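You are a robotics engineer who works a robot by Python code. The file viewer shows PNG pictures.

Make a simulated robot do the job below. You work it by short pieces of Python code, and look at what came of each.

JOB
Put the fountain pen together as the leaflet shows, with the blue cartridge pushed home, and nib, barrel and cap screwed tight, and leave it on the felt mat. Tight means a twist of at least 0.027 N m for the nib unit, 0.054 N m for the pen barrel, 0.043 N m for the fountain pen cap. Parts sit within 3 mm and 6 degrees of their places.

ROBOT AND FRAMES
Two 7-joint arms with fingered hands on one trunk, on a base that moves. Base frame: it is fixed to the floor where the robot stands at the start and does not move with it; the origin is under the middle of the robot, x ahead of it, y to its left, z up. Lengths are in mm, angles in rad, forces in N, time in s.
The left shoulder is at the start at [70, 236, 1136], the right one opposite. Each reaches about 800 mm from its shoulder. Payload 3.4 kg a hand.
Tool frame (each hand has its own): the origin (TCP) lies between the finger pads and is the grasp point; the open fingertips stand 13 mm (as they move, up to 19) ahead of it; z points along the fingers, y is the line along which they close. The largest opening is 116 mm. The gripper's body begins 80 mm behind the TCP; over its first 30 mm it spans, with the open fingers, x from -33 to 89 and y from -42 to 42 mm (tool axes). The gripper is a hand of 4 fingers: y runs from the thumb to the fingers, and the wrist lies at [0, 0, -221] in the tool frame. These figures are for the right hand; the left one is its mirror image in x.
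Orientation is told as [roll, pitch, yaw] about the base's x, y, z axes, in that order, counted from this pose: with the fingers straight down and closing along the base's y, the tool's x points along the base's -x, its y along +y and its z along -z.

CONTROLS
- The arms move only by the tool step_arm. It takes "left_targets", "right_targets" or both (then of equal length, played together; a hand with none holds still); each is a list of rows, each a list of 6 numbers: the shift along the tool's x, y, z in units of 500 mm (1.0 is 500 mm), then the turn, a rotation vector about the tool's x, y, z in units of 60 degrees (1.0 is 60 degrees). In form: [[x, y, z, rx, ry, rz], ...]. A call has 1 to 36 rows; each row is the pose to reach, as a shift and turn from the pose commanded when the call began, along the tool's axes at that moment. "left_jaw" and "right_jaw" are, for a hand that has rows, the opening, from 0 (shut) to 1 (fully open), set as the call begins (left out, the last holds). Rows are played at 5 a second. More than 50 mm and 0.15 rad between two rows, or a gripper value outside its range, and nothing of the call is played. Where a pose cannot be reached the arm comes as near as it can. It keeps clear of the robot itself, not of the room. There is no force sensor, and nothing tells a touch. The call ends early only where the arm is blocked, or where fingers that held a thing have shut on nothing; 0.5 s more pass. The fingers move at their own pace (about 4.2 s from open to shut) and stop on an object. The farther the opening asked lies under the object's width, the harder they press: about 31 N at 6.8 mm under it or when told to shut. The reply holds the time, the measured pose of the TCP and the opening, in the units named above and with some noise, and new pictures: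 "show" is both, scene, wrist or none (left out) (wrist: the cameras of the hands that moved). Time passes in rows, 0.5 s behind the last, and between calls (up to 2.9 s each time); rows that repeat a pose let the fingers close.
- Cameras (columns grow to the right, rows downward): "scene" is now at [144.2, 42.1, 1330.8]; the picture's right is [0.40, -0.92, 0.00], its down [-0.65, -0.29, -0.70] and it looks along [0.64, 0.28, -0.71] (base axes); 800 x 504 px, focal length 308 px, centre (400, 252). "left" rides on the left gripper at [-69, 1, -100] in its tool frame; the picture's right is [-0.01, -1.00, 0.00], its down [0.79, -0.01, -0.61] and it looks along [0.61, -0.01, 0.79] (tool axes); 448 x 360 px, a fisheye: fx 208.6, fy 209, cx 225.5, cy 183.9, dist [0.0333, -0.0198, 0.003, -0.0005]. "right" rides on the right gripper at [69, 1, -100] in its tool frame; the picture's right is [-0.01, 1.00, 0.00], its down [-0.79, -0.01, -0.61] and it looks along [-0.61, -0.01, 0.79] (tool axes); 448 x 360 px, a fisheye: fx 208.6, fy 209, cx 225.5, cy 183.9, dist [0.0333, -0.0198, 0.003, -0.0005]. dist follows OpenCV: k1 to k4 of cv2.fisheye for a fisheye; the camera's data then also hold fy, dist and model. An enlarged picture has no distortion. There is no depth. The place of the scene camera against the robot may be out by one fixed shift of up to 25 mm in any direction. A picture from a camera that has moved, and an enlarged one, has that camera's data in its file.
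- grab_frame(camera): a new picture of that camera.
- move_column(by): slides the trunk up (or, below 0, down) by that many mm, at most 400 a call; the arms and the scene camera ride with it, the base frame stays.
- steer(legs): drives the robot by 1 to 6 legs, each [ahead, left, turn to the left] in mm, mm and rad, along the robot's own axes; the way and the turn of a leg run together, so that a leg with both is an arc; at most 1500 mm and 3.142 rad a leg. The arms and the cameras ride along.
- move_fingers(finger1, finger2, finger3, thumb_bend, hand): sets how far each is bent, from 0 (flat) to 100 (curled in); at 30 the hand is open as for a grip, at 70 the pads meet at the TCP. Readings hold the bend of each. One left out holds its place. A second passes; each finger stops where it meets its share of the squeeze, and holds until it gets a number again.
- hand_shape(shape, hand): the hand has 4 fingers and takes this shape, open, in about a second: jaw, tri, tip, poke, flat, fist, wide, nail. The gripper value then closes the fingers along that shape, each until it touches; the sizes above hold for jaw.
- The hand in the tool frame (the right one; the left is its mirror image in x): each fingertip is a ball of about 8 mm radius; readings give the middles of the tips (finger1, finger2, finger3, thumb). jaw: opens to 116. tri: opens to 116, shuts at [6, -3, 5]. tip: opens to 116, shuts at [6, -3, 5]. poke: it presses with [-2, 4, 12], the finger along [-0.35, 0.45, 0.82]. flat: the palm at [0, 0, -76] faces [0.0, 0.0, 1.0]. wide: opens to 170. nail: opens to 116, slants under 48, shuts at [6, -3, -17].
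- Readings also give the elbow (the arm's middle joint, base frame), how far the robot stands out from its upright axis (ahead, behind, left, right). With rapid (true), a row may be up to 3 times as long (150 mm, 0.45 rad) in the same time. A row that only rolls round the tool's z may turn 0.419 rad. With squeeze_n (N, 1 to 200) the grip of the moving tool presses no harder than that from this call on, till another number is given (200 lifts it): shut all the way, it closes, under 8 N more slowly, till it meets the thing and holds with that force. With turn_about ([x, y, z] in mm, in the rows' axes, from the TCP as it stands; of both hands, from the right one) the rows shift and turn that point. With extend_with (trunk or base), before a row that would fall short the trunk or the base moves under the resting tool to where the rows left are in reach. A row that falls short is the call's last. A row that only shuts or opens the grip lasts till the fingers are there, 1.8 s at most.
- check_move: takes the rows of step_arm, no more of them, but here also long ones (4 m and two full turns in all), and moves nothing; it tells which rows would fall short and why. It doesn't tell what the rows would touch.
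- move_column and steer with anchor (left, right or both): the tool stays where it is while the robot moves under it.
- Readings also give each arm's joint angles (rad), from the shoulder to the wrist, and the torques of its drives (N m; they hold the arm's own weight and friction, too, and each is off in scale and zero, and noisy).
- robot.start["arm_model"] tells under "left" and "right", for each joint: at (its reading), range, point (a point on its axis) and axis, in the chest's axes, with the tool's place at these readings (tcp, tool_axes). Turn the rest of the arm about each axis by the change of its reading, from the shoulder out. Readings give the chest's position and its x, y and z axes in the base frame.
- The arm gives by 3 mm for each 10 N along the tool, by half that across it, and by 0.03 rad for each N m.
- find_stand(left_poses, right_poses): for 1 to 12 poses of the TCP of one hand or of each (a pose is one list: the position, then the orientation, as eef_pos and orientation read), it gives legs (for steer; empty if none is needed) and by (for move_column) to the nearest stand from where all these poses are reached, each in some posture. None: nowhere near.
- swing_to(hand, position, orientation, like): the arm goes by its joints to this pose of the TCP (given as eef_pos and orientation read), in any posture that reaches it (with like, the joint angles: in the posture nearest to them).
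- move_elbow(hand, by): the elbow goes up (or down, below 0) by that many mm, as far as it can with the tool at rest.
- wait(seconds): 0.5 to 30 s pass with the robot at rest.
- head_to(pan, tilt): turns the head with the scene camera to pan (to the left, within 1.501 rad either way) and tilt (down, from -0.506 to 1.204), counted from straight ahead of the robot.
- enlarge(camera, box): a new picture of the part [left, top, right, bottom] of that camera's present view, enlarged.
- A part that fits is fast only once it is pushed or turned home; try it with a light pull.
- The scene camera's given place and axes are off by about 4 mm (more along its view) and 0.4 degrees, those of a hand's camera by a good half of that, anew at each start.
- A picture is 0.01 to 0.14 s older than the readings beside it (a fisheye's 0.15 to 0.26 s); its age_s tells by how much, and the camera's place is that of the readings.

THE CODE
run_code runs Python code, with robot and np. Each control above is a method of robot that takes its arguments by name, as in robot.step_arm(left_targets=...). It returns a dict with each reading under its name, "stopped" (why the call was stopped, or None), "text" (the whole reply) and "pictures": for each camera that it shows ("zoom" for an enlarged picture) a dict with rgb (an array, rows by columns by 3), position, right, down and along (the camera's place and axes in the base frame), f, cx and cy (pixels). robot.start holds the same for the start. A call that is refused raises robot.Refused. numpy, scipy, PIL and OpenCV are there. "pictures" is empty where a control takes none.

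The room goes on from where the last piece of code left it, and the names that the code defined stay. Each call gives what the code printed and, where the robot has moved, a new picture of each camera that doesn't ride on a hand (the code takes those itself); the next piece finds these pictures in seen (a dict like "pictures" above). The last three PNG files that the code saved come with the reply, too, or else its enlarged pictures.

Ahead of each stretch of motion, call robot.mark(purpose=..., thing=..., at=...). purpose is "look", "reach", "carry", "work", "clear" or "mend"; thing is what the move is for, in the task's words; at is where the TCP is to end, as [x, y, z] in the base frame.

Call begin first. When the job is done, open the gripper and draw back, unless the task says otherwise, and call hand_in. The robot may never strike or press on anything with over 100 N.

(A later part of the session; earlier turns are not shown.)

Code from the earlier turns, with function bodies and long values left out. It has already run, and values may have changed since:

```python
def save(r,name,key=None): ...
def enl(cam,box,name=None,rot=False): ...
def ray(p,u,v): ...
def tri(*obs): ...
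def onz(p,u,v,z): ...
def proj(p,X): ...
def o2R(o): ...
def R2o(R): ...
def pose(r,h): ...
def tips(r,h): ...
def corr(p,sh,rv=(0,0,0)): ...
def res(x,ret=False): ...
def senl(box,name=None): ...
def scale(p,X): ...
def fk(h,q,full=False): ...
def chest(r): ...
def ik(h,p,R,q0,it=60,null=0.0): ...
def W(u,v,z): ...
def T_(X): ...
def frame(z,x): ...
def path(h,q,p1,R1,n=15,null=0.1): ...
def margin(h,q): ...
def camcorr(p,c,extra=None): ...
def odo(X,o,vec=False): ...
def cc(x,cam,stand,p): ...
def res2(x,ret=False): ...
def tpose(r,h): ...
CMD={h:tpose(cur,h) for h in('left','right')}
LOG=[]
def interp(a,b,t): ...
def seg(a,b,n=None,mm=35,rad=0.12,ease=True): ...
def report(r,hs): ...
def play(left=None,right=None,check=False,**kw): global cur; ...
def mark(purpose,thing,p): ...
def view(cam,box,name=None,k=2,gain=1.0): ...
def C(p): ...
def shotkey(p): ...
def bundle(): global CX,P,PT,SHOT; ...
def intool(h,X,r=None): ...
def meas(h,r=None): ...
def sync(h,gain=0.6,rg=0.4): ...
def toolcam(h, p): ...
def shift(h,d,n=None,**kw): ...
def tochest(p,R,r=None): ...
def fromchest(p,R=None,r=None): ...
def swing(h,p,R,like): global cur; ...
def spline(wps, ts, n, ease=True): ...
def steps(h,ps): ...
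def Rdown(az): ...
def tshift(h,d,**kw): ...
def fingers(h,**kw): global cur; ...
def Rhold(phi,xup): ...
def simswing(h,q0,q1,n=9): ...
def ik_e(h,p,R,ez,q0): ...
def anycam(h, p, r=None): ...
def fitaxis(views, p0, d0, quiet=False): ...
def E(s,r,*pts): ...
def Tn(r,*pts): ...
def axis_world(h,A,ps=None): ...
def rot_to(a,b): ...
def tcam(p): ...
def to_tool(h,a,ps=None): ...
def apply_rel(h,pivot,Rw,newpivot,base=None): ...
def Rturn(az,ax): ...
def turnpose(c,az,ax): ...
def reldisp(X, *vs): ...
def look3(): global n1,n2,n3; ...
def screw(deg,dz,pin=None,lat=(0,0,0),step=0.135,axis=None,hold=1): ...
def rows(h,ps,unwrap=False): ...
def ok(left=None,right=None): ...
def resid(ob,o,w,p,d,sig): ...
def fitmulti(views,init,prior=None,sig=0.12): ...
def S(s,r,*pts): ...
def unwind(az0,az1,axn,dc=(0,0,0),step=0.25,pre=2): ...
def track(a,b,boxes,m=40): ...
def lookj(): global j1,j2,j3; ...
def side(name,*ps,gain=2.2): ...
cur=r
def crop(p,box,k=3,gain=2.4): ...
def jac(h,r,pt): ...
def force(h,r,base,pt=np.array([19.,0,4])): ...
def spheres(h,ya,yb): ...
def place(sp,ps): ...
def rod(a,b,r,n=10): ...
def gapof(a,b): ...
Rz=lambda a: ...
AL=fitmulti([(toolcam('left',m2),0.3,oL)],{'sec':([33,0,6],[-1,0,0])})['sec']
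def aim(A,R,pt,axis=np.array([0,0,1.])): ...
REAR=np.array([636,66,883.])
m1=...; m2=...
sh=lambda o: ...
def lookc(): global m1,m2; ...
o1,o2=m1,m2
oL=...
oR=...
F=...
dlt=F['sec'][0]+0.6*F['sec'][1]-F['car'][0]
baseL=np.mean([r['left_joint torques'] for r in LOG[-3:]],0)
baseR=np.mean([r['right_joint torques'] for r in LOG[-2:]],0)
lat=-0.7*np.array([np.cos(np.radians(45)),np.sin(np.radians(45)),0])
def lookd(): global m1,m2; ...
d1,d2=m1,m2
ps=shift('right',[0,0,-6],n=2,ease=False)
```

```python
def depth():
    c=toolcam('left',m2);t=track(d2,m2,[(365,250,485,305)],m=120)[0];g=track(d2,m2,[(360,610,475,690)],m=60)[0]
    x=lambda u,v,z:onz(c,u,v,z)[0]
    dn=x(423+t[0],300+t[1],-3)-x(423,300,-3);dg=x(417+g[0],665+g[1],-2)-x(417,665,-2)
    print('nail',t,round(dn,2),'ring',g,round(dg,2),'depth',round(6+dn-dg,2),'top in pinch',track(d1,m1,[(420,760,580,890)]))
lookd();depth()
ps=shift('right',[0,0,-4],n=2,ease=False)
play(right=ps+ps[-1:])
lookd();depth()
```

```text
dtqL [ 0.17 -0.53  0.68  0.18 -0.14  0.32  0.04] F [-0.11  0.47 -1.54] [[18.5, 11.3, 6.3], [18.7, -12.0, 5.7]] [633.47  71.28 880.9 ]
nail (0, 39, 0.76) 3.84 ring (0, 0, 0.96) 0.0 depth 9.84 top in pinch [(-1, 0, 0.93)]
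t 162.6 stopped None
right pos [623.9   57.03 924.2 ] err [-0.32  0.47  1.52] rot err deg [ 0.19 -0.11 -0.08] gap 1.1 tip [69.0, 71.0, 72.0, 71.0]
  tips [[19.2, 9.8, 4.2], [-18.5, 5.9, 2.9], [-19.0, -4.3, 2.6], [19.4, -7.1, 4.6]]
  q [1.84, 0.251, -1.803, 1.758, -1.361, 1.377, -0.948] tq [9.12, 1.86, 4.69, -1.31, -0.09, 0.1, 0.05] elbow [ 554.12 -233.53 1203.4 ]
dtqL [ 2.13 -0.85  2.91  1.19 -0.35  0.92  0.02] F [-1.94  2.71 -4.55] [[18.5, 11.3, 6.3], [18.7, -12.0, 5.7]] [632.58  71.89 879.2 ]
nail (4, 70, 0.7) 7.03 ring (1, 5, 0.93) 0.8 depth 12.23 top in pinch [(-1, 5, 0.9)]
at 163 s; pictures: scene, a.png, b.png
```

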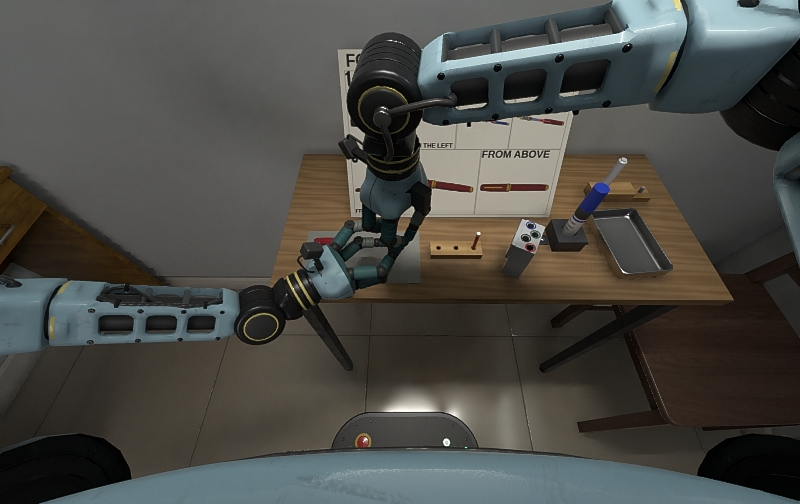

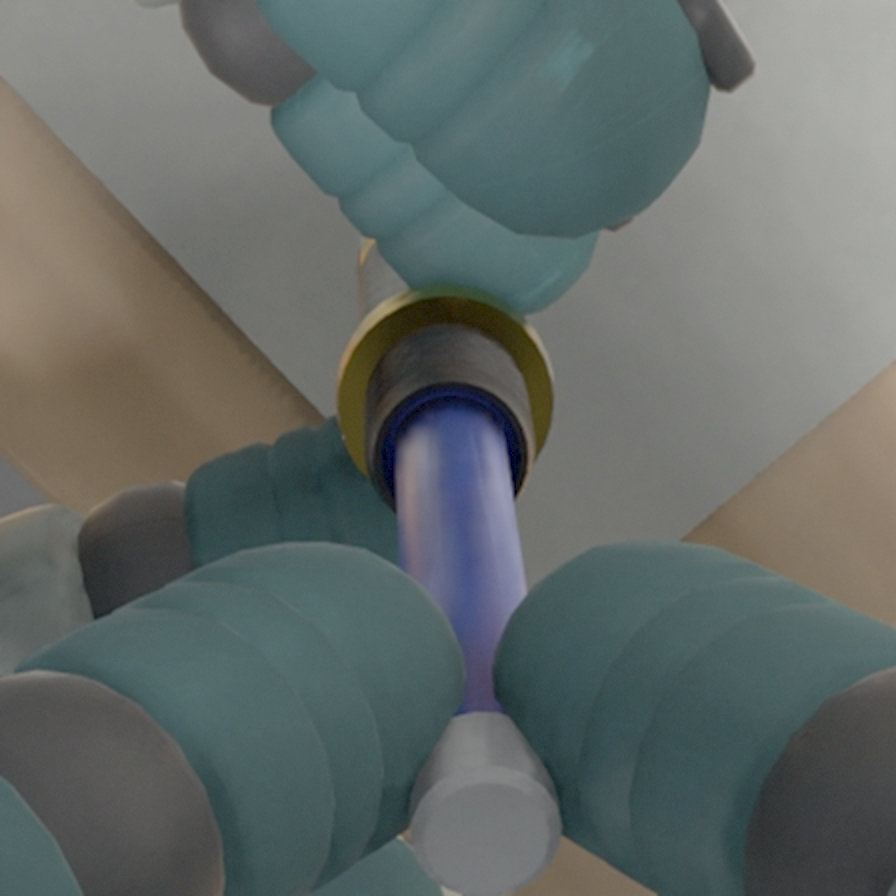

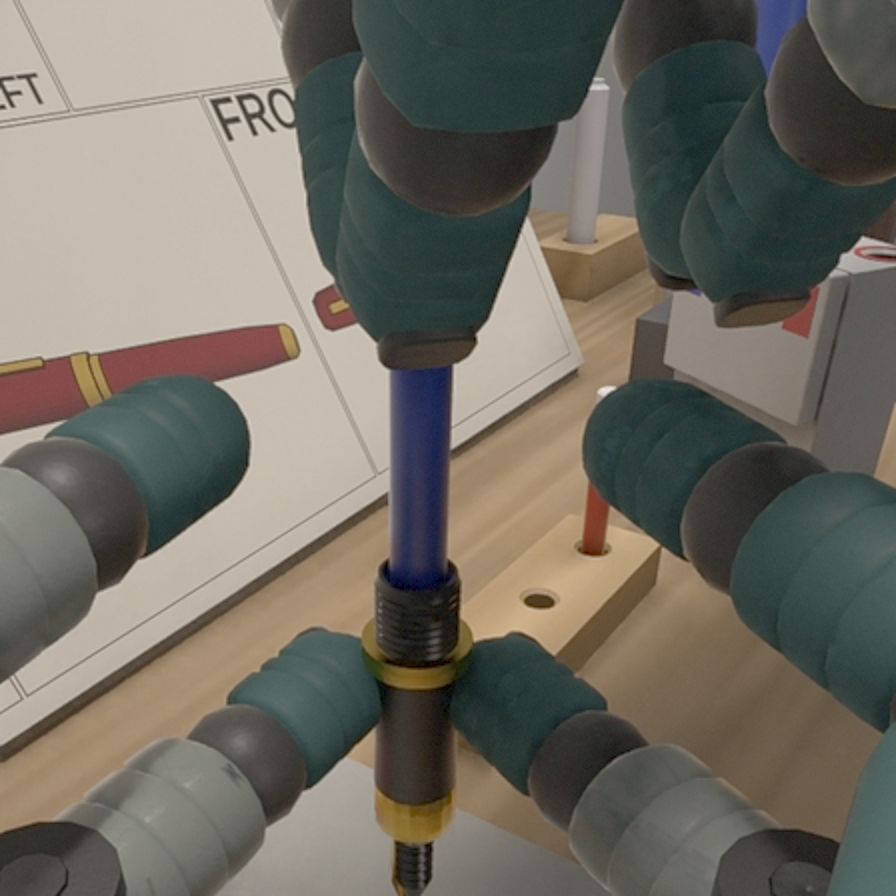

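```python
lookd();depth()
ps=shift('right',[0.4,-0.4,-4],n=2,ease=False)
play(right=ps+ps[-1:])
lookd();depth()
```

```text
dtqL [ 2.13 -0.85  2.91  1.19 -0.35  0.92  0.02] F [-1.94  2.71 -4.55] [[18.5, 11.3, 6.3], [18.7, -12.0, 5.7]] [632.58  71.89 879.2 ]
nail (4, 70, 0.7) 7.03 ring (0, 5, 0.93) 0.8 depth 12.23 top in pinch [(-1, 5, 0.9)]
t 163.4 stopped None
right pos [626.75  55.57 921.3 ] err [ 2.13 -0.59  2.62] rot err deg [ 0.16 -0.24 -0.14] gap 1.2 tip [69.0, 71.0, 72.0, 71.0]
  tips [[19.2, 9.8, 4.2], [-18.5, 5.9, 2.9], [-19.0, -4.3, 2.6], [19.4, -7.1, 4.6]]
  q [1.834, 0.25, -1.806, 1.754, -1.368, 1.372, -0.949] tq [8.3, 1.59, 3.35, -1.55, -0.12, 0.04, 0.06] elbow [ 554.37 -234.21 1200.5 ]
dtqL [ 3.52 -1.07  4.25  2.13 -0.53  1.33 -0.01] F [-2.63  3.94 -6.81] [[19.8, 12.0, 5.8], [18.7, -12.0, 5.7]] [632.7   71.96 878.9 ]
nail (-10, 91, 0.64) 9.27 ring (-2, 16, 0.92) 2.58 depth 12.69 top in pinch [(1, 6, 0.75)]
at 163 s; pictures: scene, a.png, b.png
```

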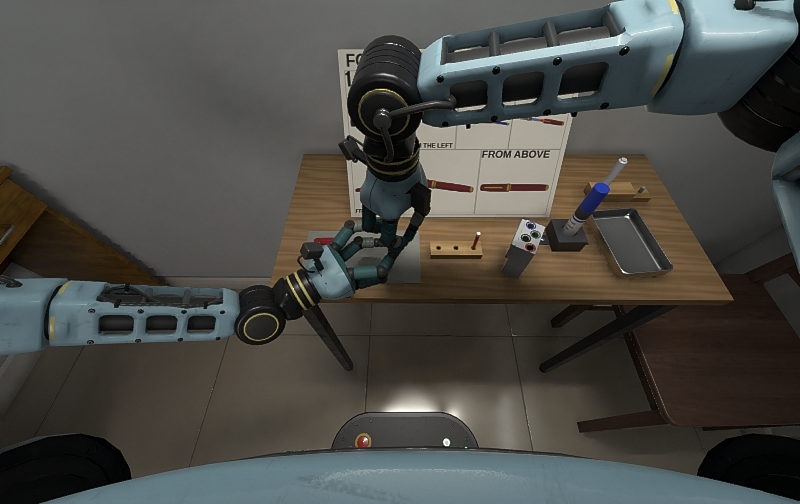

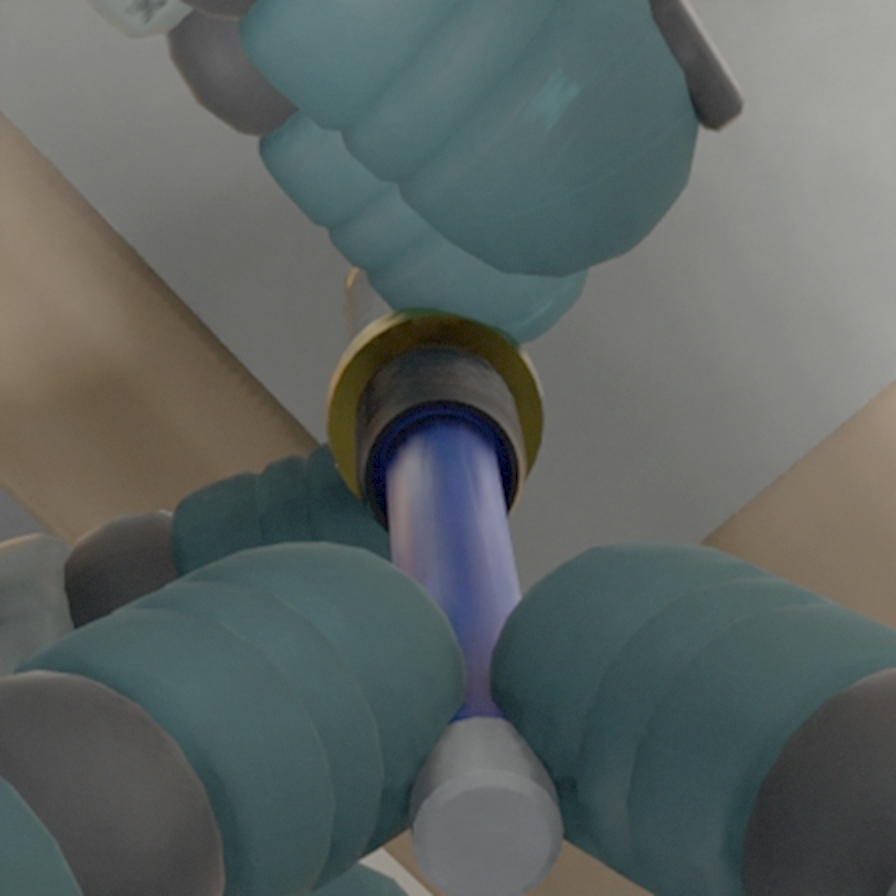

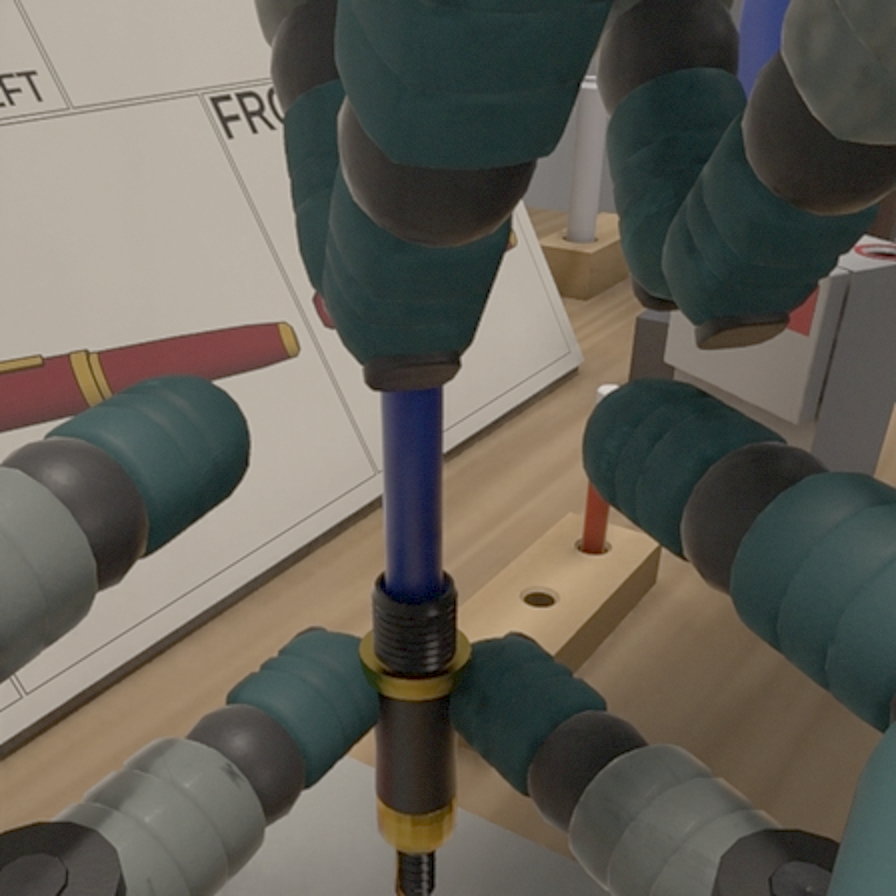

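```python
for r in LOG[-4:]:
    JL=jac('left',r,np.array([19.,0,5]))/1000;JR=jac('right',r,np.array([19.,0,4]))/1000
    dl=np.array(r['left_joint torques'])-baseL;dr=np.array(r['right_joint torques'])-baseR
    print(r['clock'],'L',dl/JL[:,2],'R',-dr/JR[:,2])
print('JLz',JL[:,2].round(3).tolist(),'JRz',JR[:,2].round(3).tolist())
print([ (i-len(LOG),r['clock']) for i,r in enumerate(LOG) if r['clock']>138])
bl0=np.array([8.9,2.32,6.09,3.4,-0.29,0.64,-0.07])
for r in LOG:
    if 141<r['clock']<146:
        JL=jac('left',r,np.array([19.,0,5]))/1000;print(r['clock'],(np.array(r['left_joint torques'])-bl0)/JL[:,2],JL[:,2])
lookd();depth()
print('bg',track(d2,m2,[(510,580,570,630),(200,310,310,370),(0,70,60,125),(560,500,660,570)]))
```

```text
161.1 L [-0.01  0.8  -0.01  0.04 -0.   -0.02 -0.  ] R [  0.38 -12.06   0.71  -5.44  -3.62  -3.14 136.65]
161.8 L [   0.49    5.51    1.73    0.67    2.1     1.58 -167.48] R [ 1.68 -4.5   2.19  2.89  0.99  0.78 -0.  ]
162.6 L [  6.19   8.85   7.43   4.43   5.25   4.58 -86.54] R [ 5.61  5.72  5.38 11.22  3.59  9.88 71.14]
163.4 L [10.21 11.18 10.84  7.95  7.94  6.62 39.75] R [ 7.96  9.79  9.4   8.37  1.61  5.14 47.87]
JLz [0.344, -0.095, 0.392, 0.268, -0.067, 0.2, -0.0] JRz [0.345, 0.068, 0.332, -0.078, -0.016, -0.014, 0.0]
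[(-17, 138.1), (-16, 140.2), (-15, 141.0), (-14, 142.6), (-13, 144.0), (-12, 145.0), (-11, 150.1), (-10, 151.3), (-9, 153.0), (-8, 153.7), (-7, 158.5), (-6, 159.3), (-5, 160.1), (-4, 161.1), (-3, 161.8), (-2, 162.6), (-1, 163.4)]
142.6 [  1.94  -5.68   2.47  -1.19  -1.16   1.95 774.32] [ 0.34 -0.12  0.38  0.29 -0.05  0.2   0.  ]
144.0 [  9.27  -3.05   8.31   2.95   0.58   5.26 296.35] [ 0.35 -0.12  0.38  0.29 -0.05  0.2   0.  ]
145.0 [  2.5   -7.52   2.58  -2.85  -4.65   1.55 589.46] [ 0.34 -0.12  0.38  0.29 -0.05  0.2   0.  ]
dtqL [ 3.52 -1.07  4.25  2.13 -0.53  1.33 -0.01] F [-2.63  3.94 -6.81] [[19.8, 12.0, 5.8], [18.7, -12.0, 5.7]] [632.7   71.96 878.9 ]
nail (-10, 92, 0.64) 9.38 ring (-2, 16, 0.91) 2.58 depth 12.8 top in pinch [(0, 6, 0.76)]
bg [(-1, -5, 0.93), (-1, -6, 0.99), (0, -8, 0.89), (-1, -2, 0.96)]
at 163 s; pictures: a.png, b.png
```

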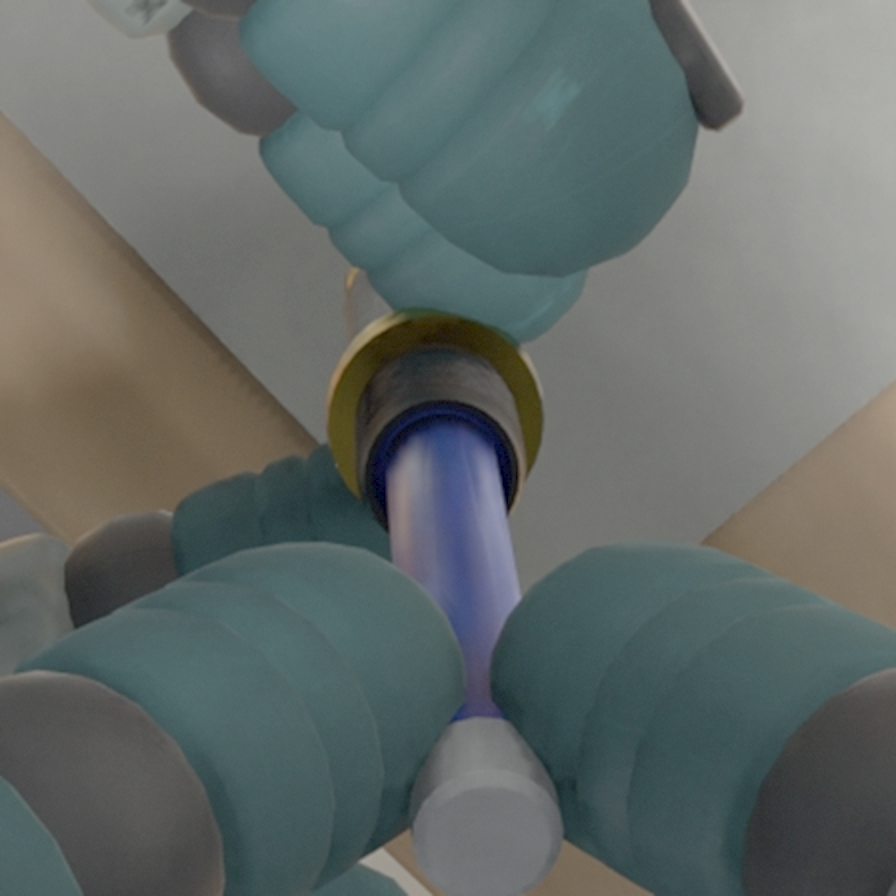

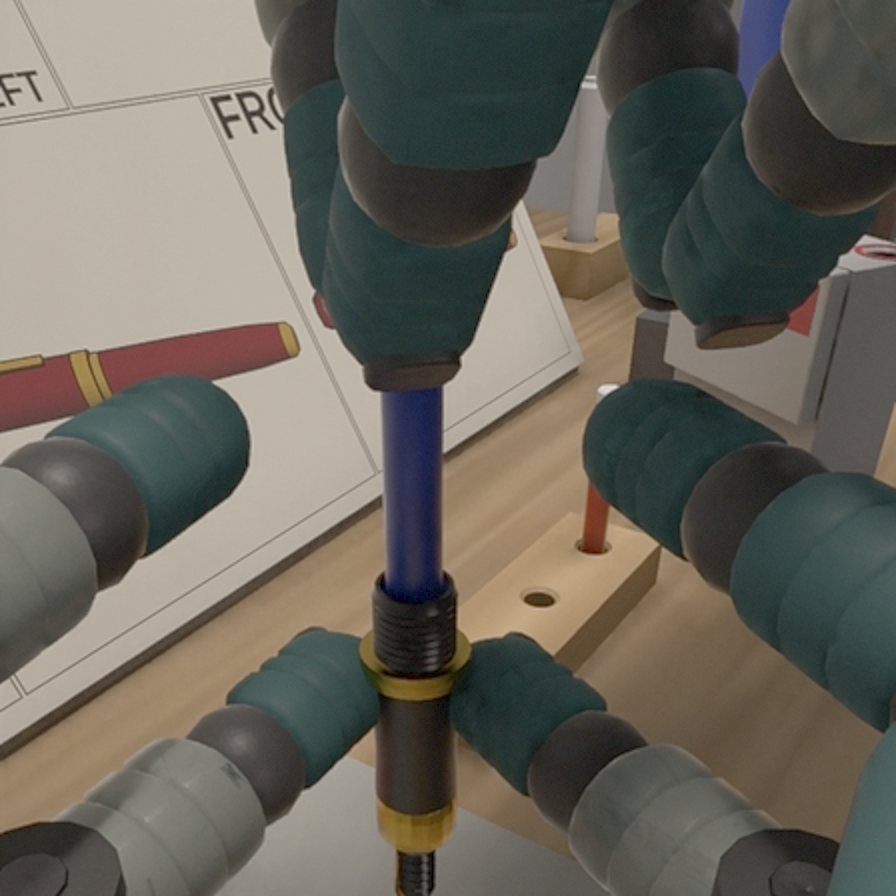

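```python
for i,r in enumerate(LOG):
    tl=np.array(r['left_fingertips']);tr=np.array(r['right_fingertips'])
    print(i,r['clock'],'L',r['left_shape'],r['left_finger_gap'],r['left_bend'],'A',round(tl[0,1]-tl[3,1]-16,1),'B',round(tl[1,1]-tl[2,1]-16,1),'| R',r['right_shape'],r['right_finger_gap'],r['right_bend'],'tq7',r['right_joint torques'][6], 'L5,6',r['left_joint torques'][4:6])
print(cur['text'])
```

```text
[66.0, 67.0, 67.0, 48.0] A 23.5 B 23.0 | R tip 5.8 [68.0, 71.0, 71.0, 67.0] tq7 0.1 L5,6 [-0.19, 0.04]
20 46.2 L nail 2.5 [76.0, 73.0, 73.0, 54.0] A -1.8 B 7.3 | R tip 5.8 [68.0, 71.0, 71.0, 67.0] tq7 0.02 L5,6 [-0.02, 0.1]
21 47.4 L nail 1.8 [76.0, 73.0, 72.0, 54.0] A -1.8 B 8.7 | R tip 5.8 [68.0, 71.0, 71.0, 67.0] tq7 0.08 L5,6 [-0.05, 0.03]
22 48.9 L nail 1.8 [76.0, 73.0, 72.0, 54.0] A -1.8 B 8.7 | R tip 5.8 [68.0, 71.0, 71.0, 67.0] tq7 0.06 L5,6 [-0.01, 0.05]
23 52.1 L nail 1.8 [76.0, 73.0, 72.0, 54.0] A -1.8 B 8.7 | R tip 5.8 [68.0, 71.0, 71.0, 67.0] tq7 0.07 L5,6 [-0.32, 0.67]
24 55.1 L nail 1.8 [76.0, 73.0, 72.0, 54.0] A -1.8 B 8.7 | R tip 5.4 [68.0, 71.0, 71.0, 67.0] tq7 -0.02 L5,6 [-0.3, 0.63]
25 56.6 L nail 1.8 [76.0, 73.0, 72.0, 54.0] A -1.8 B 8.7 | R tip 5.6 [68.0, 71.0, 71.0, 67.0] tq7 0.0 L5,6 [-0.29, 0.62]
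26 57.6 L nail 1.8 [76.0, 73.0, 72.0, 54.0] A -1.8 B 8.7 | R tip 5.6 [68.0, 71.0, 71.0, 67.0] tq7 0.0 L5,6 [-0.35, 0.72]
27 62.4 L nail 1.8 [76.0, 73.0, 72.0, 54.0] A -1.8 B 8.7 | R tip 18.8 [63.0, 63.0, 64.0, 64.0] tq7 0.03 L5,6 [-0.29, 0.64]
28 63.0 L nail 1.8 [76.0, 73.0, 72.0, 54.0] A -1.8 B 8.7 | R tip 18.8 [63.0, 63.0, 64.0, 64.0] tq7 0.06 L5,6 [-0.32, 0.64]
29 64.4 L nail 1.8 [76.0, 73.0, 72.0, 54.0] A -1.8 B 8.7 | R tip 4.1 [67.0, 72.0, 71.0, 68.0] tq7 0.06 L5,6 [-0.28, 0.59]
30 67.3 L nail 2.2 [76.0, 73.0, 72.0, 54.0] A -1.8 B 8.0 | R tip 4.2 [67.0, 72.0, 71.0, 68.0] tq7 0.13 L5,6 [-0.39, 0.72]
31 70.9 L nail 2.2 [76.0, 73.0, 72.0, 54.0] A -1.8 B 8.0 | R tip 4.2 [67.0, 72.0, 71.0, 67.0] tq7 0.07 L5,6 [-0.3, 0.77]
32 74.4 L nail 2.2 [76.0, 73.0, 72.0, 54.0] A -1.8 B 8.0 | R tip 4.3 [67.0, 72.0, 71.0, 67.0] tq7 0.08 L5,6 [-0.31, 1.01]
33 74.9 L nail 2.2 [76.0, 73.0, 72.0, 54.0] A -1.8 B 8.0 | R tip 4.3 [67.0, 72.0, 71.0, 67.0] tq7 0.0 L5,6 [-0.27, 0.73]
34 76.0 L nail 2.2 [76.0, 73.0, 72.0, 54.0] A -1.8 B 8.0 | R tip 4.2 [67.0, 72.0, 71.0, 67.0] tq7 0.08 L5,6 [-0.32, 0.81]
35 82.1 L nail 2.2 [76.0, 73.0, 72.0, 54.0] A -1.8 B 8.0 | R tip 22.2 [63.0, 63.0, 63.0, 62.0] tq7 -0.01 L5,6 [-0.32, 0.64]
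36 83.5 L nail 2.2 [76.0, 73.0, 72.0, 54.0] A -1.8 B 8.0 | R tip 3.8 [66.0, 70.0, 70.0, 68.0] tq7 0.05 L5,6 [-0.31, 0.6]
37 88.4 L nail 2.2 [76.0, 73.0, 72.0, 54.0] A -1.8 B 6.8 | R tip 4.5 [67.0, 71.0, 72.0, 68.0] tq7 0.03 L5,6 [-0.29, 0.71]
38 93.4 L nail 2.1 [76.0, 73.0, 72.0, 54.0] A -1.8 B 8.3 | R tip 4.0 [68.0, 71.0, 72.0, 69.0] tq7 0.05 L5,6 [-0.12, 0.52]
39 95.0 L nail 21.8 [68.0, 67.0, 67.0, 48.0] A 22.3 B 20.7 | R tip 4.0 [68.0, 71.0, 72.0, 69.0] tq7 0.09 L5,6 [-0.23, 0.59]
40 95.7 L nail 21.8 [68.0, 67.0, 67.0, 48.0] A 22.3 B 20.7 | R tip 4.0 [68.0, 71.0, 72.0, 69.0] tq7 0.04 L5,6 [-0.27, 0.56]
41 97.1 L nail 1.9 [76.0, 73.0, 73.0, 54.0] A -3.2 B 6.3 | R tip 4.6 [68.0, 71.0, 72.0, 68.0] tq7 0.02 L5,6 [-0.29, 0.68]
42 103.7 L nail 2.1 [76.0, 72.0, 73.0, 54.0] A -1.5 B 6.8 | R tip 20.9 [63.0, 63.0, 63.0, 62.0] tq7 0.04 L5,6 [-0.27, 0.63]
43 105.2 L nail 2.1 [76.0, 72.0, 73.0, 54.0] A -1.5 B 6.8 | R tip 4.8 [68.0, 72.0, 72.0, 67.0] tq7 -0.01 L5,6 [-0.18, 0.54]
44 109.6 L nail 2.1 [76.0, 72.0, 73.0, 54.0] A -1.5 B 8.7 | R tip 5.1 [68.0, 72.0, 72.0, 67.0] tq7 0.05 L5,6 [-0.29, 0.72]
45 112.1 L nail 2.1 [76.0, 73.0, 73.0, 54.0] A -1.5 B 7.2 | R tip 4.5 [68.0, 72.0, 72.0, 67.0] tq7 0.05 L5,6 [-0.32, 0.64]
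46 113.4 L nail 2.1 [76.0, 73.0, 72.0, 54.0] A -1.5 B 7.2 | R tip 4.5 [68.0, 72.0, 72.0, 67.0] tq7 0.05 L5,6 [-0.38, 0.72]
47 115.4 L nail 2.1 [76.0, 73.0, 72.0, 54.0] A -1.5 B 7.2 | R tip 4.8 [68.0, 72.0, 72.0, 67.0] tq7 0.03 L5,6 [-0.28, 0.77]
48 117.4 L nail 2.1 [76.0, 73.0, 72.0, 54.0] A -1.5 B 7.2 | R tip 4.8 [68.0, 72.0, 72.0, 67.0] tq7 0.05 L5,6 [-0.33, 0.79]
49 121.9 L nail 2.1 [76.0, 73.0, 72.0, 54.0] A -1.5 B 7.2 | R tip 21.8 [63.0, 63.0, 63.0, 62.0] tq7 0.02 L5,6 [-0.33, 0.65]
50 123.5 L nail 2.1 [76.0, 73.0, 72.0, 54.0] A -1.5 B 7.2 | R tip 5.2 [68.0, 72.0, 72.0, 67.0] tq7 0.08 L5,6 [-0.28, 0.57]
51 126.3 L nail 2.1 [76.0, 73.0, 72.0, 54.0] A -1.5 B 7.2 | R tip 5.4 [68.0, 72.0, 72.0, 67.0] tq7 -0.04 L5,6 [-0.39, 0.47]
52 128.1 L nail 1.9 [76.0, 73.0, 72.0, 54.0] A -1.5 B 8.3 | R tip 5.6 [69.0, 72.0, 72.0, 67.0] tq7 0.01 L5,6 [-0.21, 0.72]
53 129.2 L nail 1.9 [76.0, 73.0, 72.0, 54.0] A -1.5 B 7.1 | R tip 5.6 [69.0, 72.0, 72.0, 67.0] tq7 0.11 L5,6 [-0.33, 0.69]
54 134.7 L jaw 20.3 [63.0, 62.0, 63.0, 63.0] A 22.2 B 22.3 | R tip 7.4 [69.0, 72.0, 72.0, 67.0] tq7 0.1 L5,6 [-0.3, 0.64]
55 135.7 L jaw 20.3 [63.0, 62.0, 63.0, 63.0] A 22.2 B 22.3 | R tip 7.4 [69.0, 72.0, 72.0, 67.0] tq7 0.02 L5,6 [-0.27, 0.64]
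56 136.7 L jaw 20.6 [63.0, 62.0, 63.0, 63.0] A 22.2 B 22.3 | R tip 6.7 [69.0, 72.0, 72.0, 67.0] tq7 0.02 L5,6 [-0.29, 0.65]
57 138.1 L jaw 0.0 [70.0, 67.0, 68.0, 70.0] A -5.7 B 8.1 | R tip 6.7 [69.0, 72.0, 72.0, 67.0] tq7 -0.02 L5,6 [-0.28, 0.62]
58 140.2 L jaw 1.3 [70.0, 68.0, 67.0, 71.0] A -2.5 B 8.4 | R tip 6.7 [69.0, 72.0, 72.0, 67.0] tq7 0.08 L5,6 [-0.28, 0.71]
59 141.0 L fingers 37.9 [58.0, 68.0, 67.0, 57.0] A 36.8 B 6.0 | R tip 6.6 [69.0, 72.0, 72.0, 67.0] tq7 0.07 L5,6 [-0.28, 0.68]
60 142.6 L fingers 39.0 [57.0, 68.0, 67.0, 57.0] A 38.6 B 6.9 | R tip 6.6 [69.0, 72.0, 72.0, 67.0] tq7 0.12 L5,6 [-0.23, 1.03]
61 144.0 L fingers 39.0 [57.0, 68.0, 67.0, 57.0] A 38.6 B 6.9 | R tip 6.7 [69.0, 72.0, 72.0, 67.0] tq7 0.13 L5,6 [-0.32, 1.69]
62 145.0 L fingers 39.0 [57.0, 68.0, 67.0, 57.0] A 38.6 B 6.9 | R tip 6.6 [69.0, 72.0, 72.0, 67.0] tq7 0.13 L5,6 [-0.05, 0.95]
63 150.1 L fingers 39.2 [57.0, 67.0, 67.0, 57.0] A 38.6 B 7.3 | R tip 22.3 [62.0, 63.0, 63.0, 62.0] tq7 -0.02 L5,6 [-0.26, 0.68]
64 151.3 L fingers 39.2 [57.0, 67.0, 67.0, 57.0] A 38.6 B 7.3 | R tip 16.8 [65.0, 65.0, 65.0, 64.0] tq7 0.1 L5,6 [-0.34, 0.71]
65 153.0 L fingers 39.2 [57.0, 67.0, 67.0, 57.0] A 38.6 B 7.3 | R tip 1.1 [68.0, 71.0, 72.0, 71.0] tq7 0.06 L5,6 [-0.32, 0.68]
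66 153.7 L fingers 39.2 [57.0, 67.0, 67.0, 57.0] A 38.6 B 7.3 | R tip 1.0 [68.0, 71.0, 72.0, 71.0] tq7 0.06 L5,6 [-0.32, 0.67]
67 158.5 L fingers 39.2 [57.0, 67.0, 67.0, 57.0] A 38.6 B 7.3 | R tip 1.0 [68.0, 71.0, 72.0, 71.0] tq7 0.02 L5,6 [-0.33, 0.66]
68 159.3 L fingers 39.2 [57.0, 67.0, 67.0, 57.0] A 38.6 B 7.3 | R tip 1.0 [68.0, 71.0, 72.0, 71.0] tq7 0.07 L5,6 [-0.31, 0.67]
69 160.1 L fingers 39.2 [57.0, 67.0, 67.0, 57.0] A 38.6 B 7.3 | R tip 1.0 [68.0, 71.0, 72.0, 71.0] tq7 0.09 L5,6 [-0.35, 0.66]
70 161.1 L fingers 39.2 [57.0, 67.0, 67.0, 57.0] A 38.6 B 7.3 | R tip 1.0 [68.0, 71.0, 72.0, 71.0] tq7 0.02 L5,6 [-0.33, 0.66]
71 161.8 L fingers 39.2 [57.0, 67.0, 67.0, 57.0] A 38.6 B 7.3 | R tip 1.0 [68.0, 71.0, 72.0, 71.0] tq7 0.08 L5,6 [-0.47, 0.98]
72 162.6 L fingers 39.2 [57.0, 67.0, 67.0, 57.0] A 38.6 B 7.3 | R tip 1.1 [69.0, 71.0, 72.0, 71.0] tq7 0.05 L5,6 [-0.68, 1.58]
73 163.4 L fingers 39.2 [57.0, 67.0, 68.0, 57.0] A 38.6 B 8.0 | R tip 1.2 [69.0, 71.0, 72.0, 71.0] tq7 0.06 L5,6 [-0.86, 1.99]
clock: 163.4
left_eef_pos: [601.4, 209.3, 878.9]
left_orientation: [2.96, -1.539, 2.55]
left_finger_gap: 39.2
left_shape: fingers
left_bend: [57.0, 67.0, 68.0, 57.0]
left_fingertips: [[-18.6, 27.5, 3.6], [19.8, 12.0, 5.8], [18.7, -12.0, 5.7], [-18.8, -27.1, 4.9]]
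left_joint angles: [1.101, 1.004, -2.021, 2.075, 1.429, 0.672, 1.07]
left_joint torques: [13.25, 0.81, 10.27, 5.32, -0.86, 1.99, -0.06]
left_elbow: [313.0, 576.5, 1050.0]
right_eef_pos: [599.2, 192.0, 921.3]
right_orientation: [0.023, 0.004, -2.085]
right_finger_gap: 1.2
right_shape: tip
right_bend: [69.0, 71.0, 72.0, 71.0]
right_fingertips: [[19.2, 9.8, 4.2], [-18.5, 5.9, 2.9], [-19.0, -4.3, 2.6], [19.4, -7.1, 4.6]]
right_joint angles: [1.834, 0.25, -1.806, 1.754, -1.368, 1.372, -0.949]
right_joint torques: [8.3, 1.59, 3.35, -1.55, -0.12, 0.04, 0.06]
right_elbow: [592.3, -106.6, 1200.5]
right joints allow a turn about the tool's z of: [4.538, -1.92]
trunk travel left (down, up): [-643.0, 297.0]
robot x, y, heading: [206.1, 87.6, 0.229]
stands out: [475.0, 263.0, 525.0, 333.0]
chest position: [207.4, 90.6, 1135.3]
chest axes: [[0.9749, 0.2224, -0.0026], [-0.2224, 0.9749, -0.0009], [0.0023, 0.0014, 1.0]]
head pan, tilt: [0.0, 1.0]
at 163 s; pictures: none, as the robot has not moved
```

```python
def fz(r=None):
    r=r or cur
    JL=jac('left',r,np.array([19.,0,5]))[:,2]/1000;JR=jac('right',r,np.array([19.,0,4]))[:,2]/1000
    sg_=np.array([.45,.4,.35,.35,.12,.12,.05])
    a=np.array(r['left_joint torques'])-baseL;b=np.array(r['right_joint torques'])-baseR
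    return round(float((a*JL/sg_**2).sum()/(JL**2/sg_**2).sum()),1),round(float(-(b*JR/sg_**2).sum()/(JR**2/sg_**2).sum()),1)
print('before',fz())
ps=shift('right',[-0.3,0.2,8],n=3,ease=False)
mark('work','blue cartridge',ps[-1][0])
play(right=ps+ps[-1:])
lookd();depth();print('press N',fz())
```

```text
before (8.2, 8.7)
t 164.4 stopped None
right pos [623.32  57.16 926.3 ] err [-1.01  0.81 -0.38] rot err deg [-0.13 -0.13 -0.02] gap 1.1 tip [69.0, 71.0, 72.0, 71.0]
  tips [[19.2, 9.8, 4.2], [-18.5, 5.9, 2.9], [-19.0, -4.3, 2.6], [19.4, -7.1, 4.6]]
  q [1.84, 0.248, -1.799, 1.752, -1.36, 1.382, -0.949] tq [11.46, 1.58, 6.89, -2.37, -0.02, 0.08, 0.09] elbow [ 552.09 -233.9  1202.5 ]
dtqL [ 0.45  0.3   0.28  0.19 -0.06  0.11  0.  ] F [ 0.29 -0.46 -0.68] [[19.3, 12.5, 5.5], [18.7, -12.0, 5.7]] [632.97  70.88 882.6 ]
nail (-6, 83, 0.71) 8.41 ring (-2, 13, 0.91) 2.1 depth 12.32 top in pinch [(-7, 3, 0.93)]
press N (0.7, -0.9)
at 164 s; pictures: scene, a.png, b.png
```

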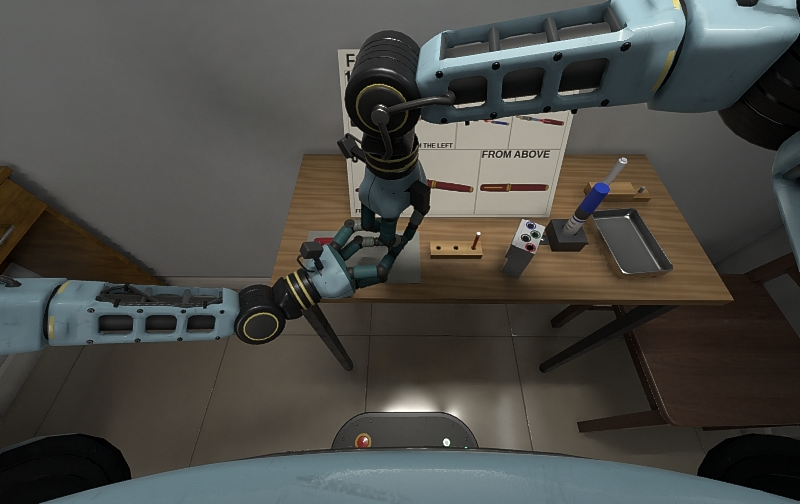

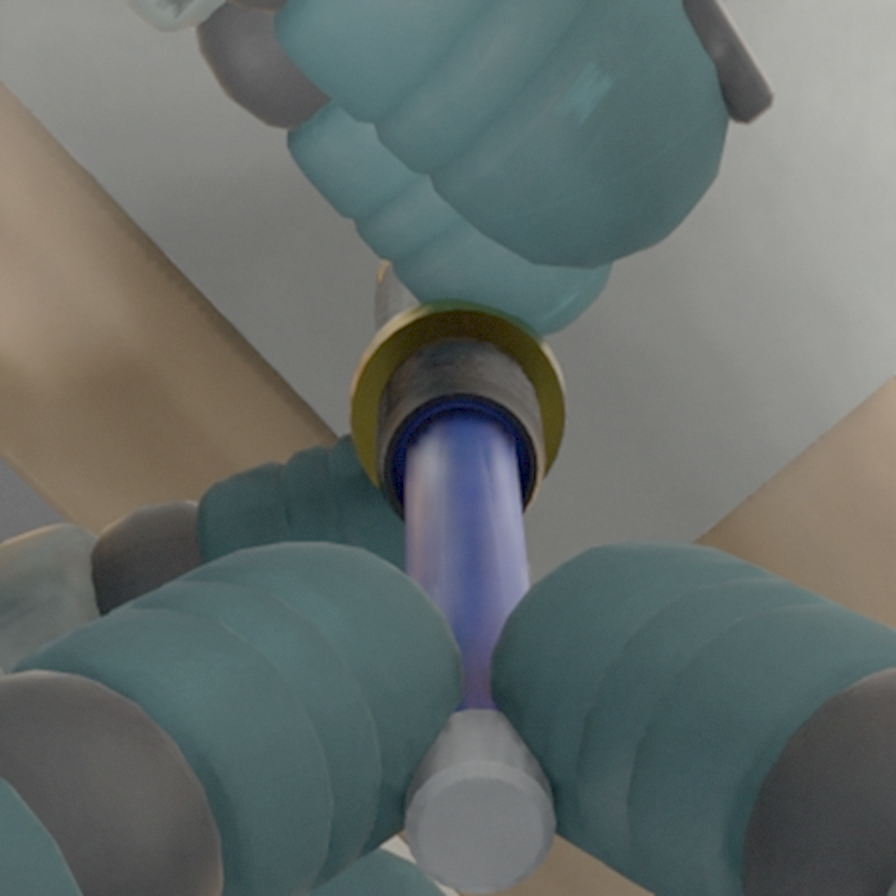

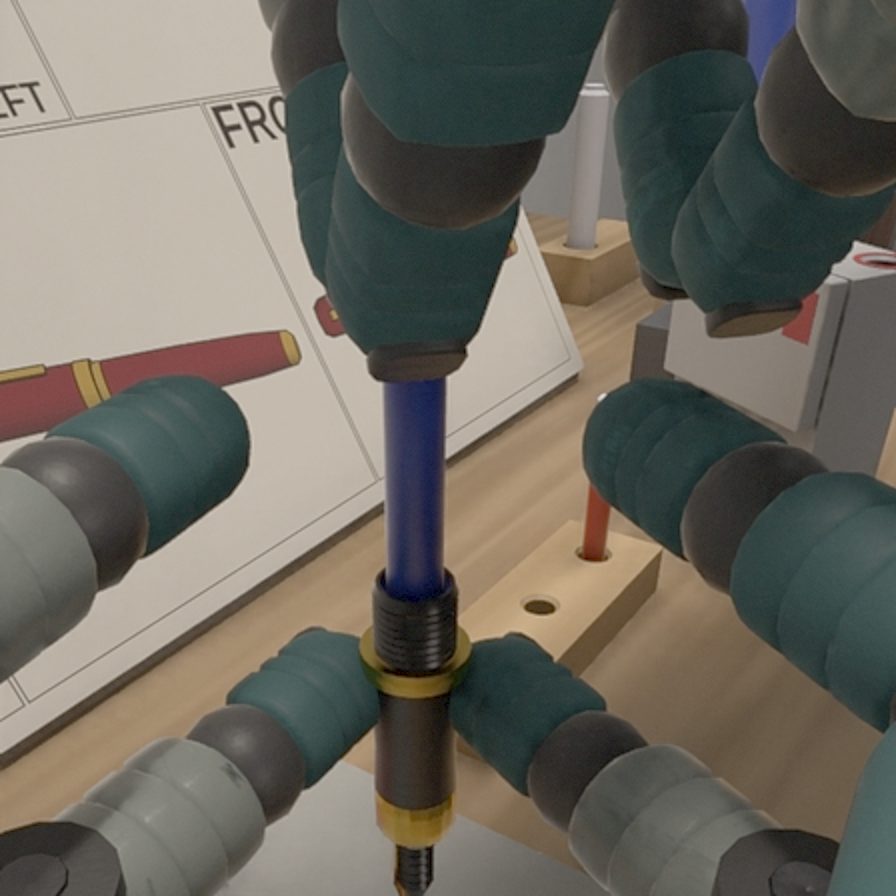

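```python
ps=shift('right',[0.5,-0.4,3],n=1)
play(right=ps+ps[-1:])
lookd();depth();print('press N',fz())
```

```text
t 164.9 stopped None
right pos [622.72  56.79 928.  ] err [-2.11  0.83 -1.68] rot err deg [-0.21 -0.05 -0.02] gap 0.7 tip [69.0, 71.0, 72.0, 70.0]
  tips [[19.2, 9.8, 4.2], [-18.5, 5.9, 2.9], [-19.0, -4.3, 2.6], [19.4, -7.1, 4.6]]
  q [1.841, 0.248, -1.796, 1.751, -1.356, 1.388, -0.951] tq [12.45, 2.33, 7.76, -2.72, -0.1, 0.04, 0.0] elbow [ 556.22 -234.21 1202.  ]
dtqL [-0.59  0.65 -1.23 -0.41  0.18 -0.48 -0.01] F [ 0.68 -1.03  2.3 ] [[19.3, 12.5, 5.5], [18.7, -12.0, 5.7]] [632.87  70.9  883.1 ]
nail (-3, 75, 0.72) 7.56 ring (-1, 11, 0.93) 1.77 depth 11.79 top in pinch [(-8, 1, 0.95)]
press N (-2.5, -3.8)
at 165 s; pictures: scene, a.png, b.png
```

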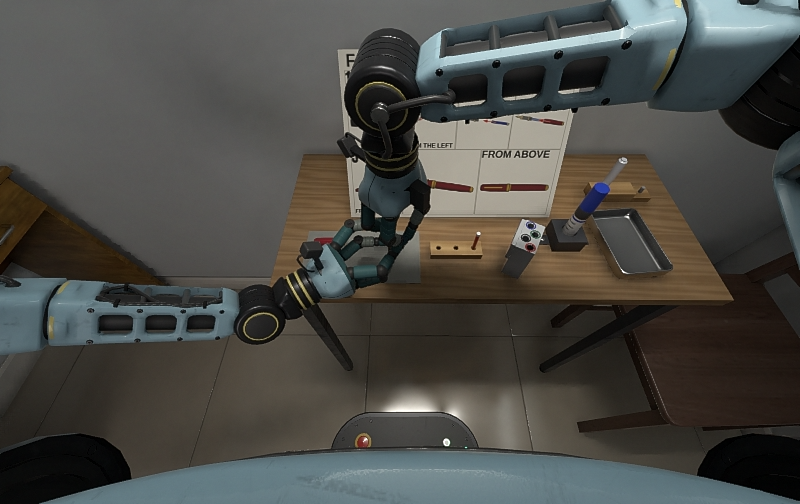

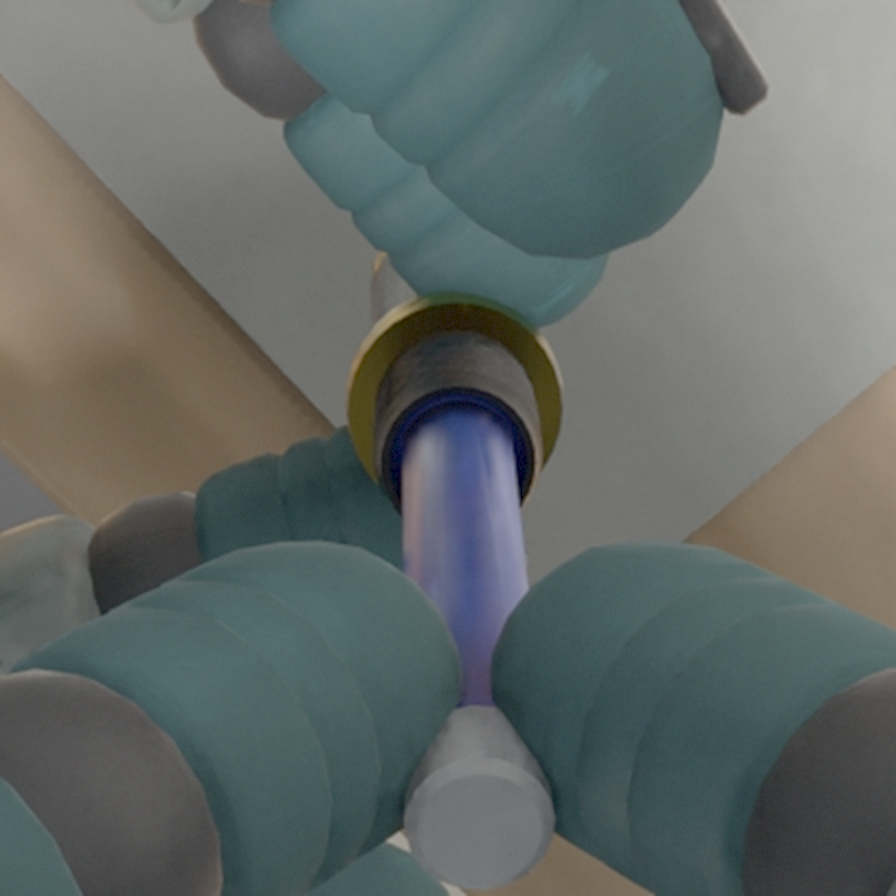

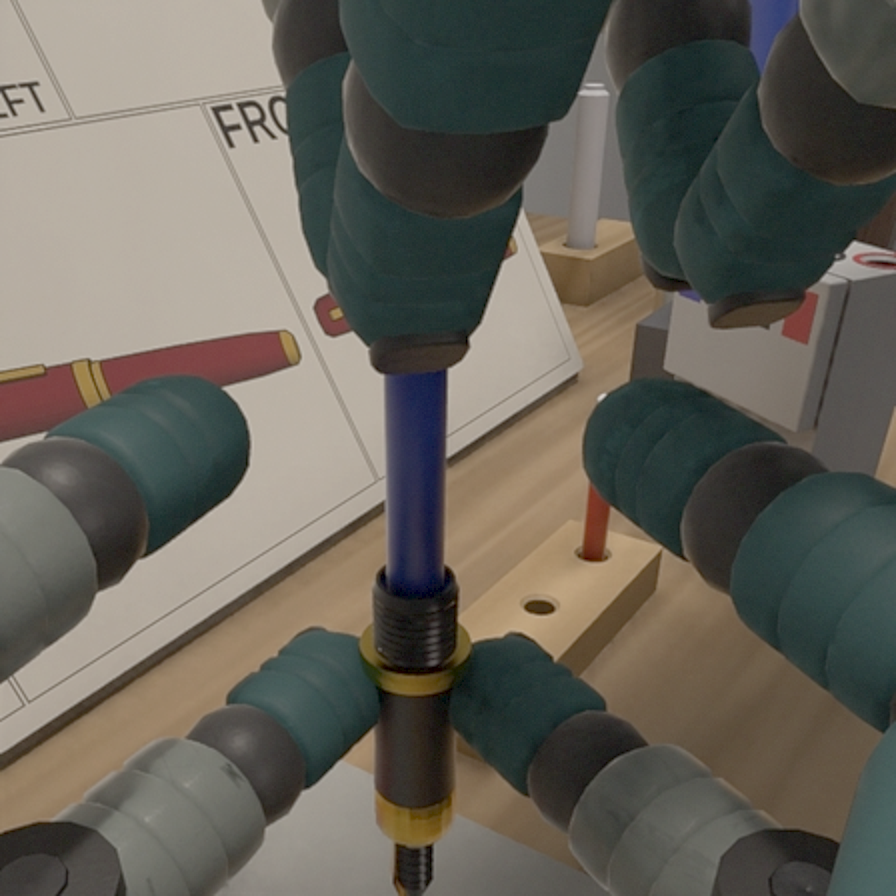

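```python
bo,bc=np.array([697.9,50.6,789.7]),np.array([693.7,130.3,789.7]);bd=(bc-bo)/np.linalg.norm(bc-bo)
RB=Rdown(-87);gB=bo+57*bd;gB[2]=792;tB=gB-RB@np.array([18.9,0,4.3]);print(tB)
SL=np.vstack([spheres('left',27,11.5),rod([2,0,6],[40,0,4.5],6.5),rod([-47,0,7],[0,0,6],3.7),rod([42,0,4],[62,0,4],3.5)]);SR=spheres('right',21.5,21.5)
for phi in(57,45,35):
    for du,dv_ in((-30,0),(-45,0),(-60,0),(-75,0),(-45,-25),(-30,-40)):
        Lt=aim((AL[0]+33*AL[1],AL[1]),Rhold(phi,-1),REAR+[du,dv_,0])
        print(phi,du,dv_,round(min(gapof(place(SL,Lt),place(SR,(tB+[0,0,z],RB))) for z in range(0,160,20))),ok(left=seg(CMD['left'],Lt)))
```

```text
[693.91 126.4  796.3 ]
57 -30 0 -9 True
57 -45 0 6 True
57 -60 0 21 True
57 -75 0 36 True
57 -45 -25 7 True
57 -30 -40 -7 True
45 -30 0 -1 True
45 -45 0 13 True
45 -60 0 27 True
45 -75 0 42 True
45 -45 -25 19 True
45 -30 -40 8 True
35 -30 0 3 True
35 -45 0 16 True
35 -60 0 30 True
35 -75 0 45 True
35 -45 -25 26 True
35 -30 -40 19 True
at 165 s; pictures: scene
```

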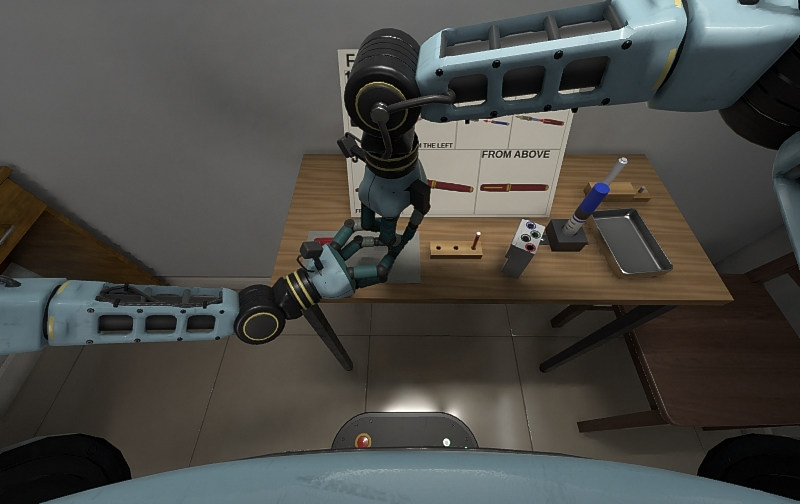

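```python
Lt=aim((AL[0]+33*AL[1],AL[1]),Rhold(54,-1),REAR+[-54,0,0])
a0=CMD['right'];pre=(tB+[0,0,26],RB)
Rp=[a0]*2+spline([a0,(a0[0]+[0,0,28],a0[1]),(np.array([672,100,966.]),interp(a0,pre,.55)[1]),(np.array([694,126,925.]),RB),pre],[0,.14,.45,.72,1],19)
Lp=[CMD['left']]*5+seg(CMD['left'],Lt,n=7);Rp+=Rp[-1:];Lp+=Lp[-1:]*(len(Rp)-len(Lp))
print([round(gapof(place(SL,a),place(SR,b))) for a,b in zip(Lp,Rp)],steps('right',Rp))
if ok(left=Lp,right=Rp):
    mark('reach','pen barrel',tB)
    play(left=Lp,right=Rp,right_jaw=0.235,rapid=True)
    m1=view('right',[150,0,300,190],'a.png',gain=1.3)
    m2=view('left',[130,40,320,260],'b.png',gain=1.5)
    m3=view('scene',[335,205,415,260],'c.png',gain=1.4)
    c=tcam(m1);print([proj(c,bo+s*bd) for s in(0,30,57,80)],scale(c,gB))
```

```text
[6, 6, 10, 17, 20, 22, 20, 27, 34, 46, 52, 55, 56, 57, 55, 48, 41, 31, 20, 17, 23, 23] (np.float64(24.3), 0.292)
t 170.5 stopped None
left pos [578.21  70.81 882.5 ] err [-0.6  -0.02 -0.42] rot err deg [0.05 0.17 0.15] gap 39.2 fingers [57.0, 67.0, 68.0, 57.0]
  tips [[-18.6, 27.5, 3.6], [19.3, 12.5, 5.5], [18.7, -12.0, 5.7], [-18.8, -27.1, 4.9]]
  q [0.972, 1.066, -2.032, 2.239, 1.52, 0.742, 0.81] tq [7.47, 1.88, 4.88, 3.92, -0.48, 0.56, -0.03] elbow [ 411.98  503.55 1037.  ]
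right pos [692.53 126.85 822.1 ] err [-1.38  0.46 -0.2 ] rot err deg [-0.    0.06  0.01] gap 27.8 tip [60.0, 61.0, 61.0, 60.0]
  tips [[19.4, 21.8, 4.7], [-19.4, 20.7, 3.9], [-19.0, -20.6, 3.5], [19.0, -21.8, 5.4]]
  q [1.705, -0.169, -2.094, 1.114, -1.185, 1.154, 1.114] tq [13.25, 2.63, 4.6, -2.73, -0.19, -0.05, 0.05] elbow [ 557.39 -121.21 1156.6 ]
[array([449.32, 287.5 ]), array([451.09, 516.85]), array([452.28, 670.74]), array([453.08, 775.3 ])] 0.19170631060407745
at 171 s; pictures: scene, a.png, b.png, c.png
```

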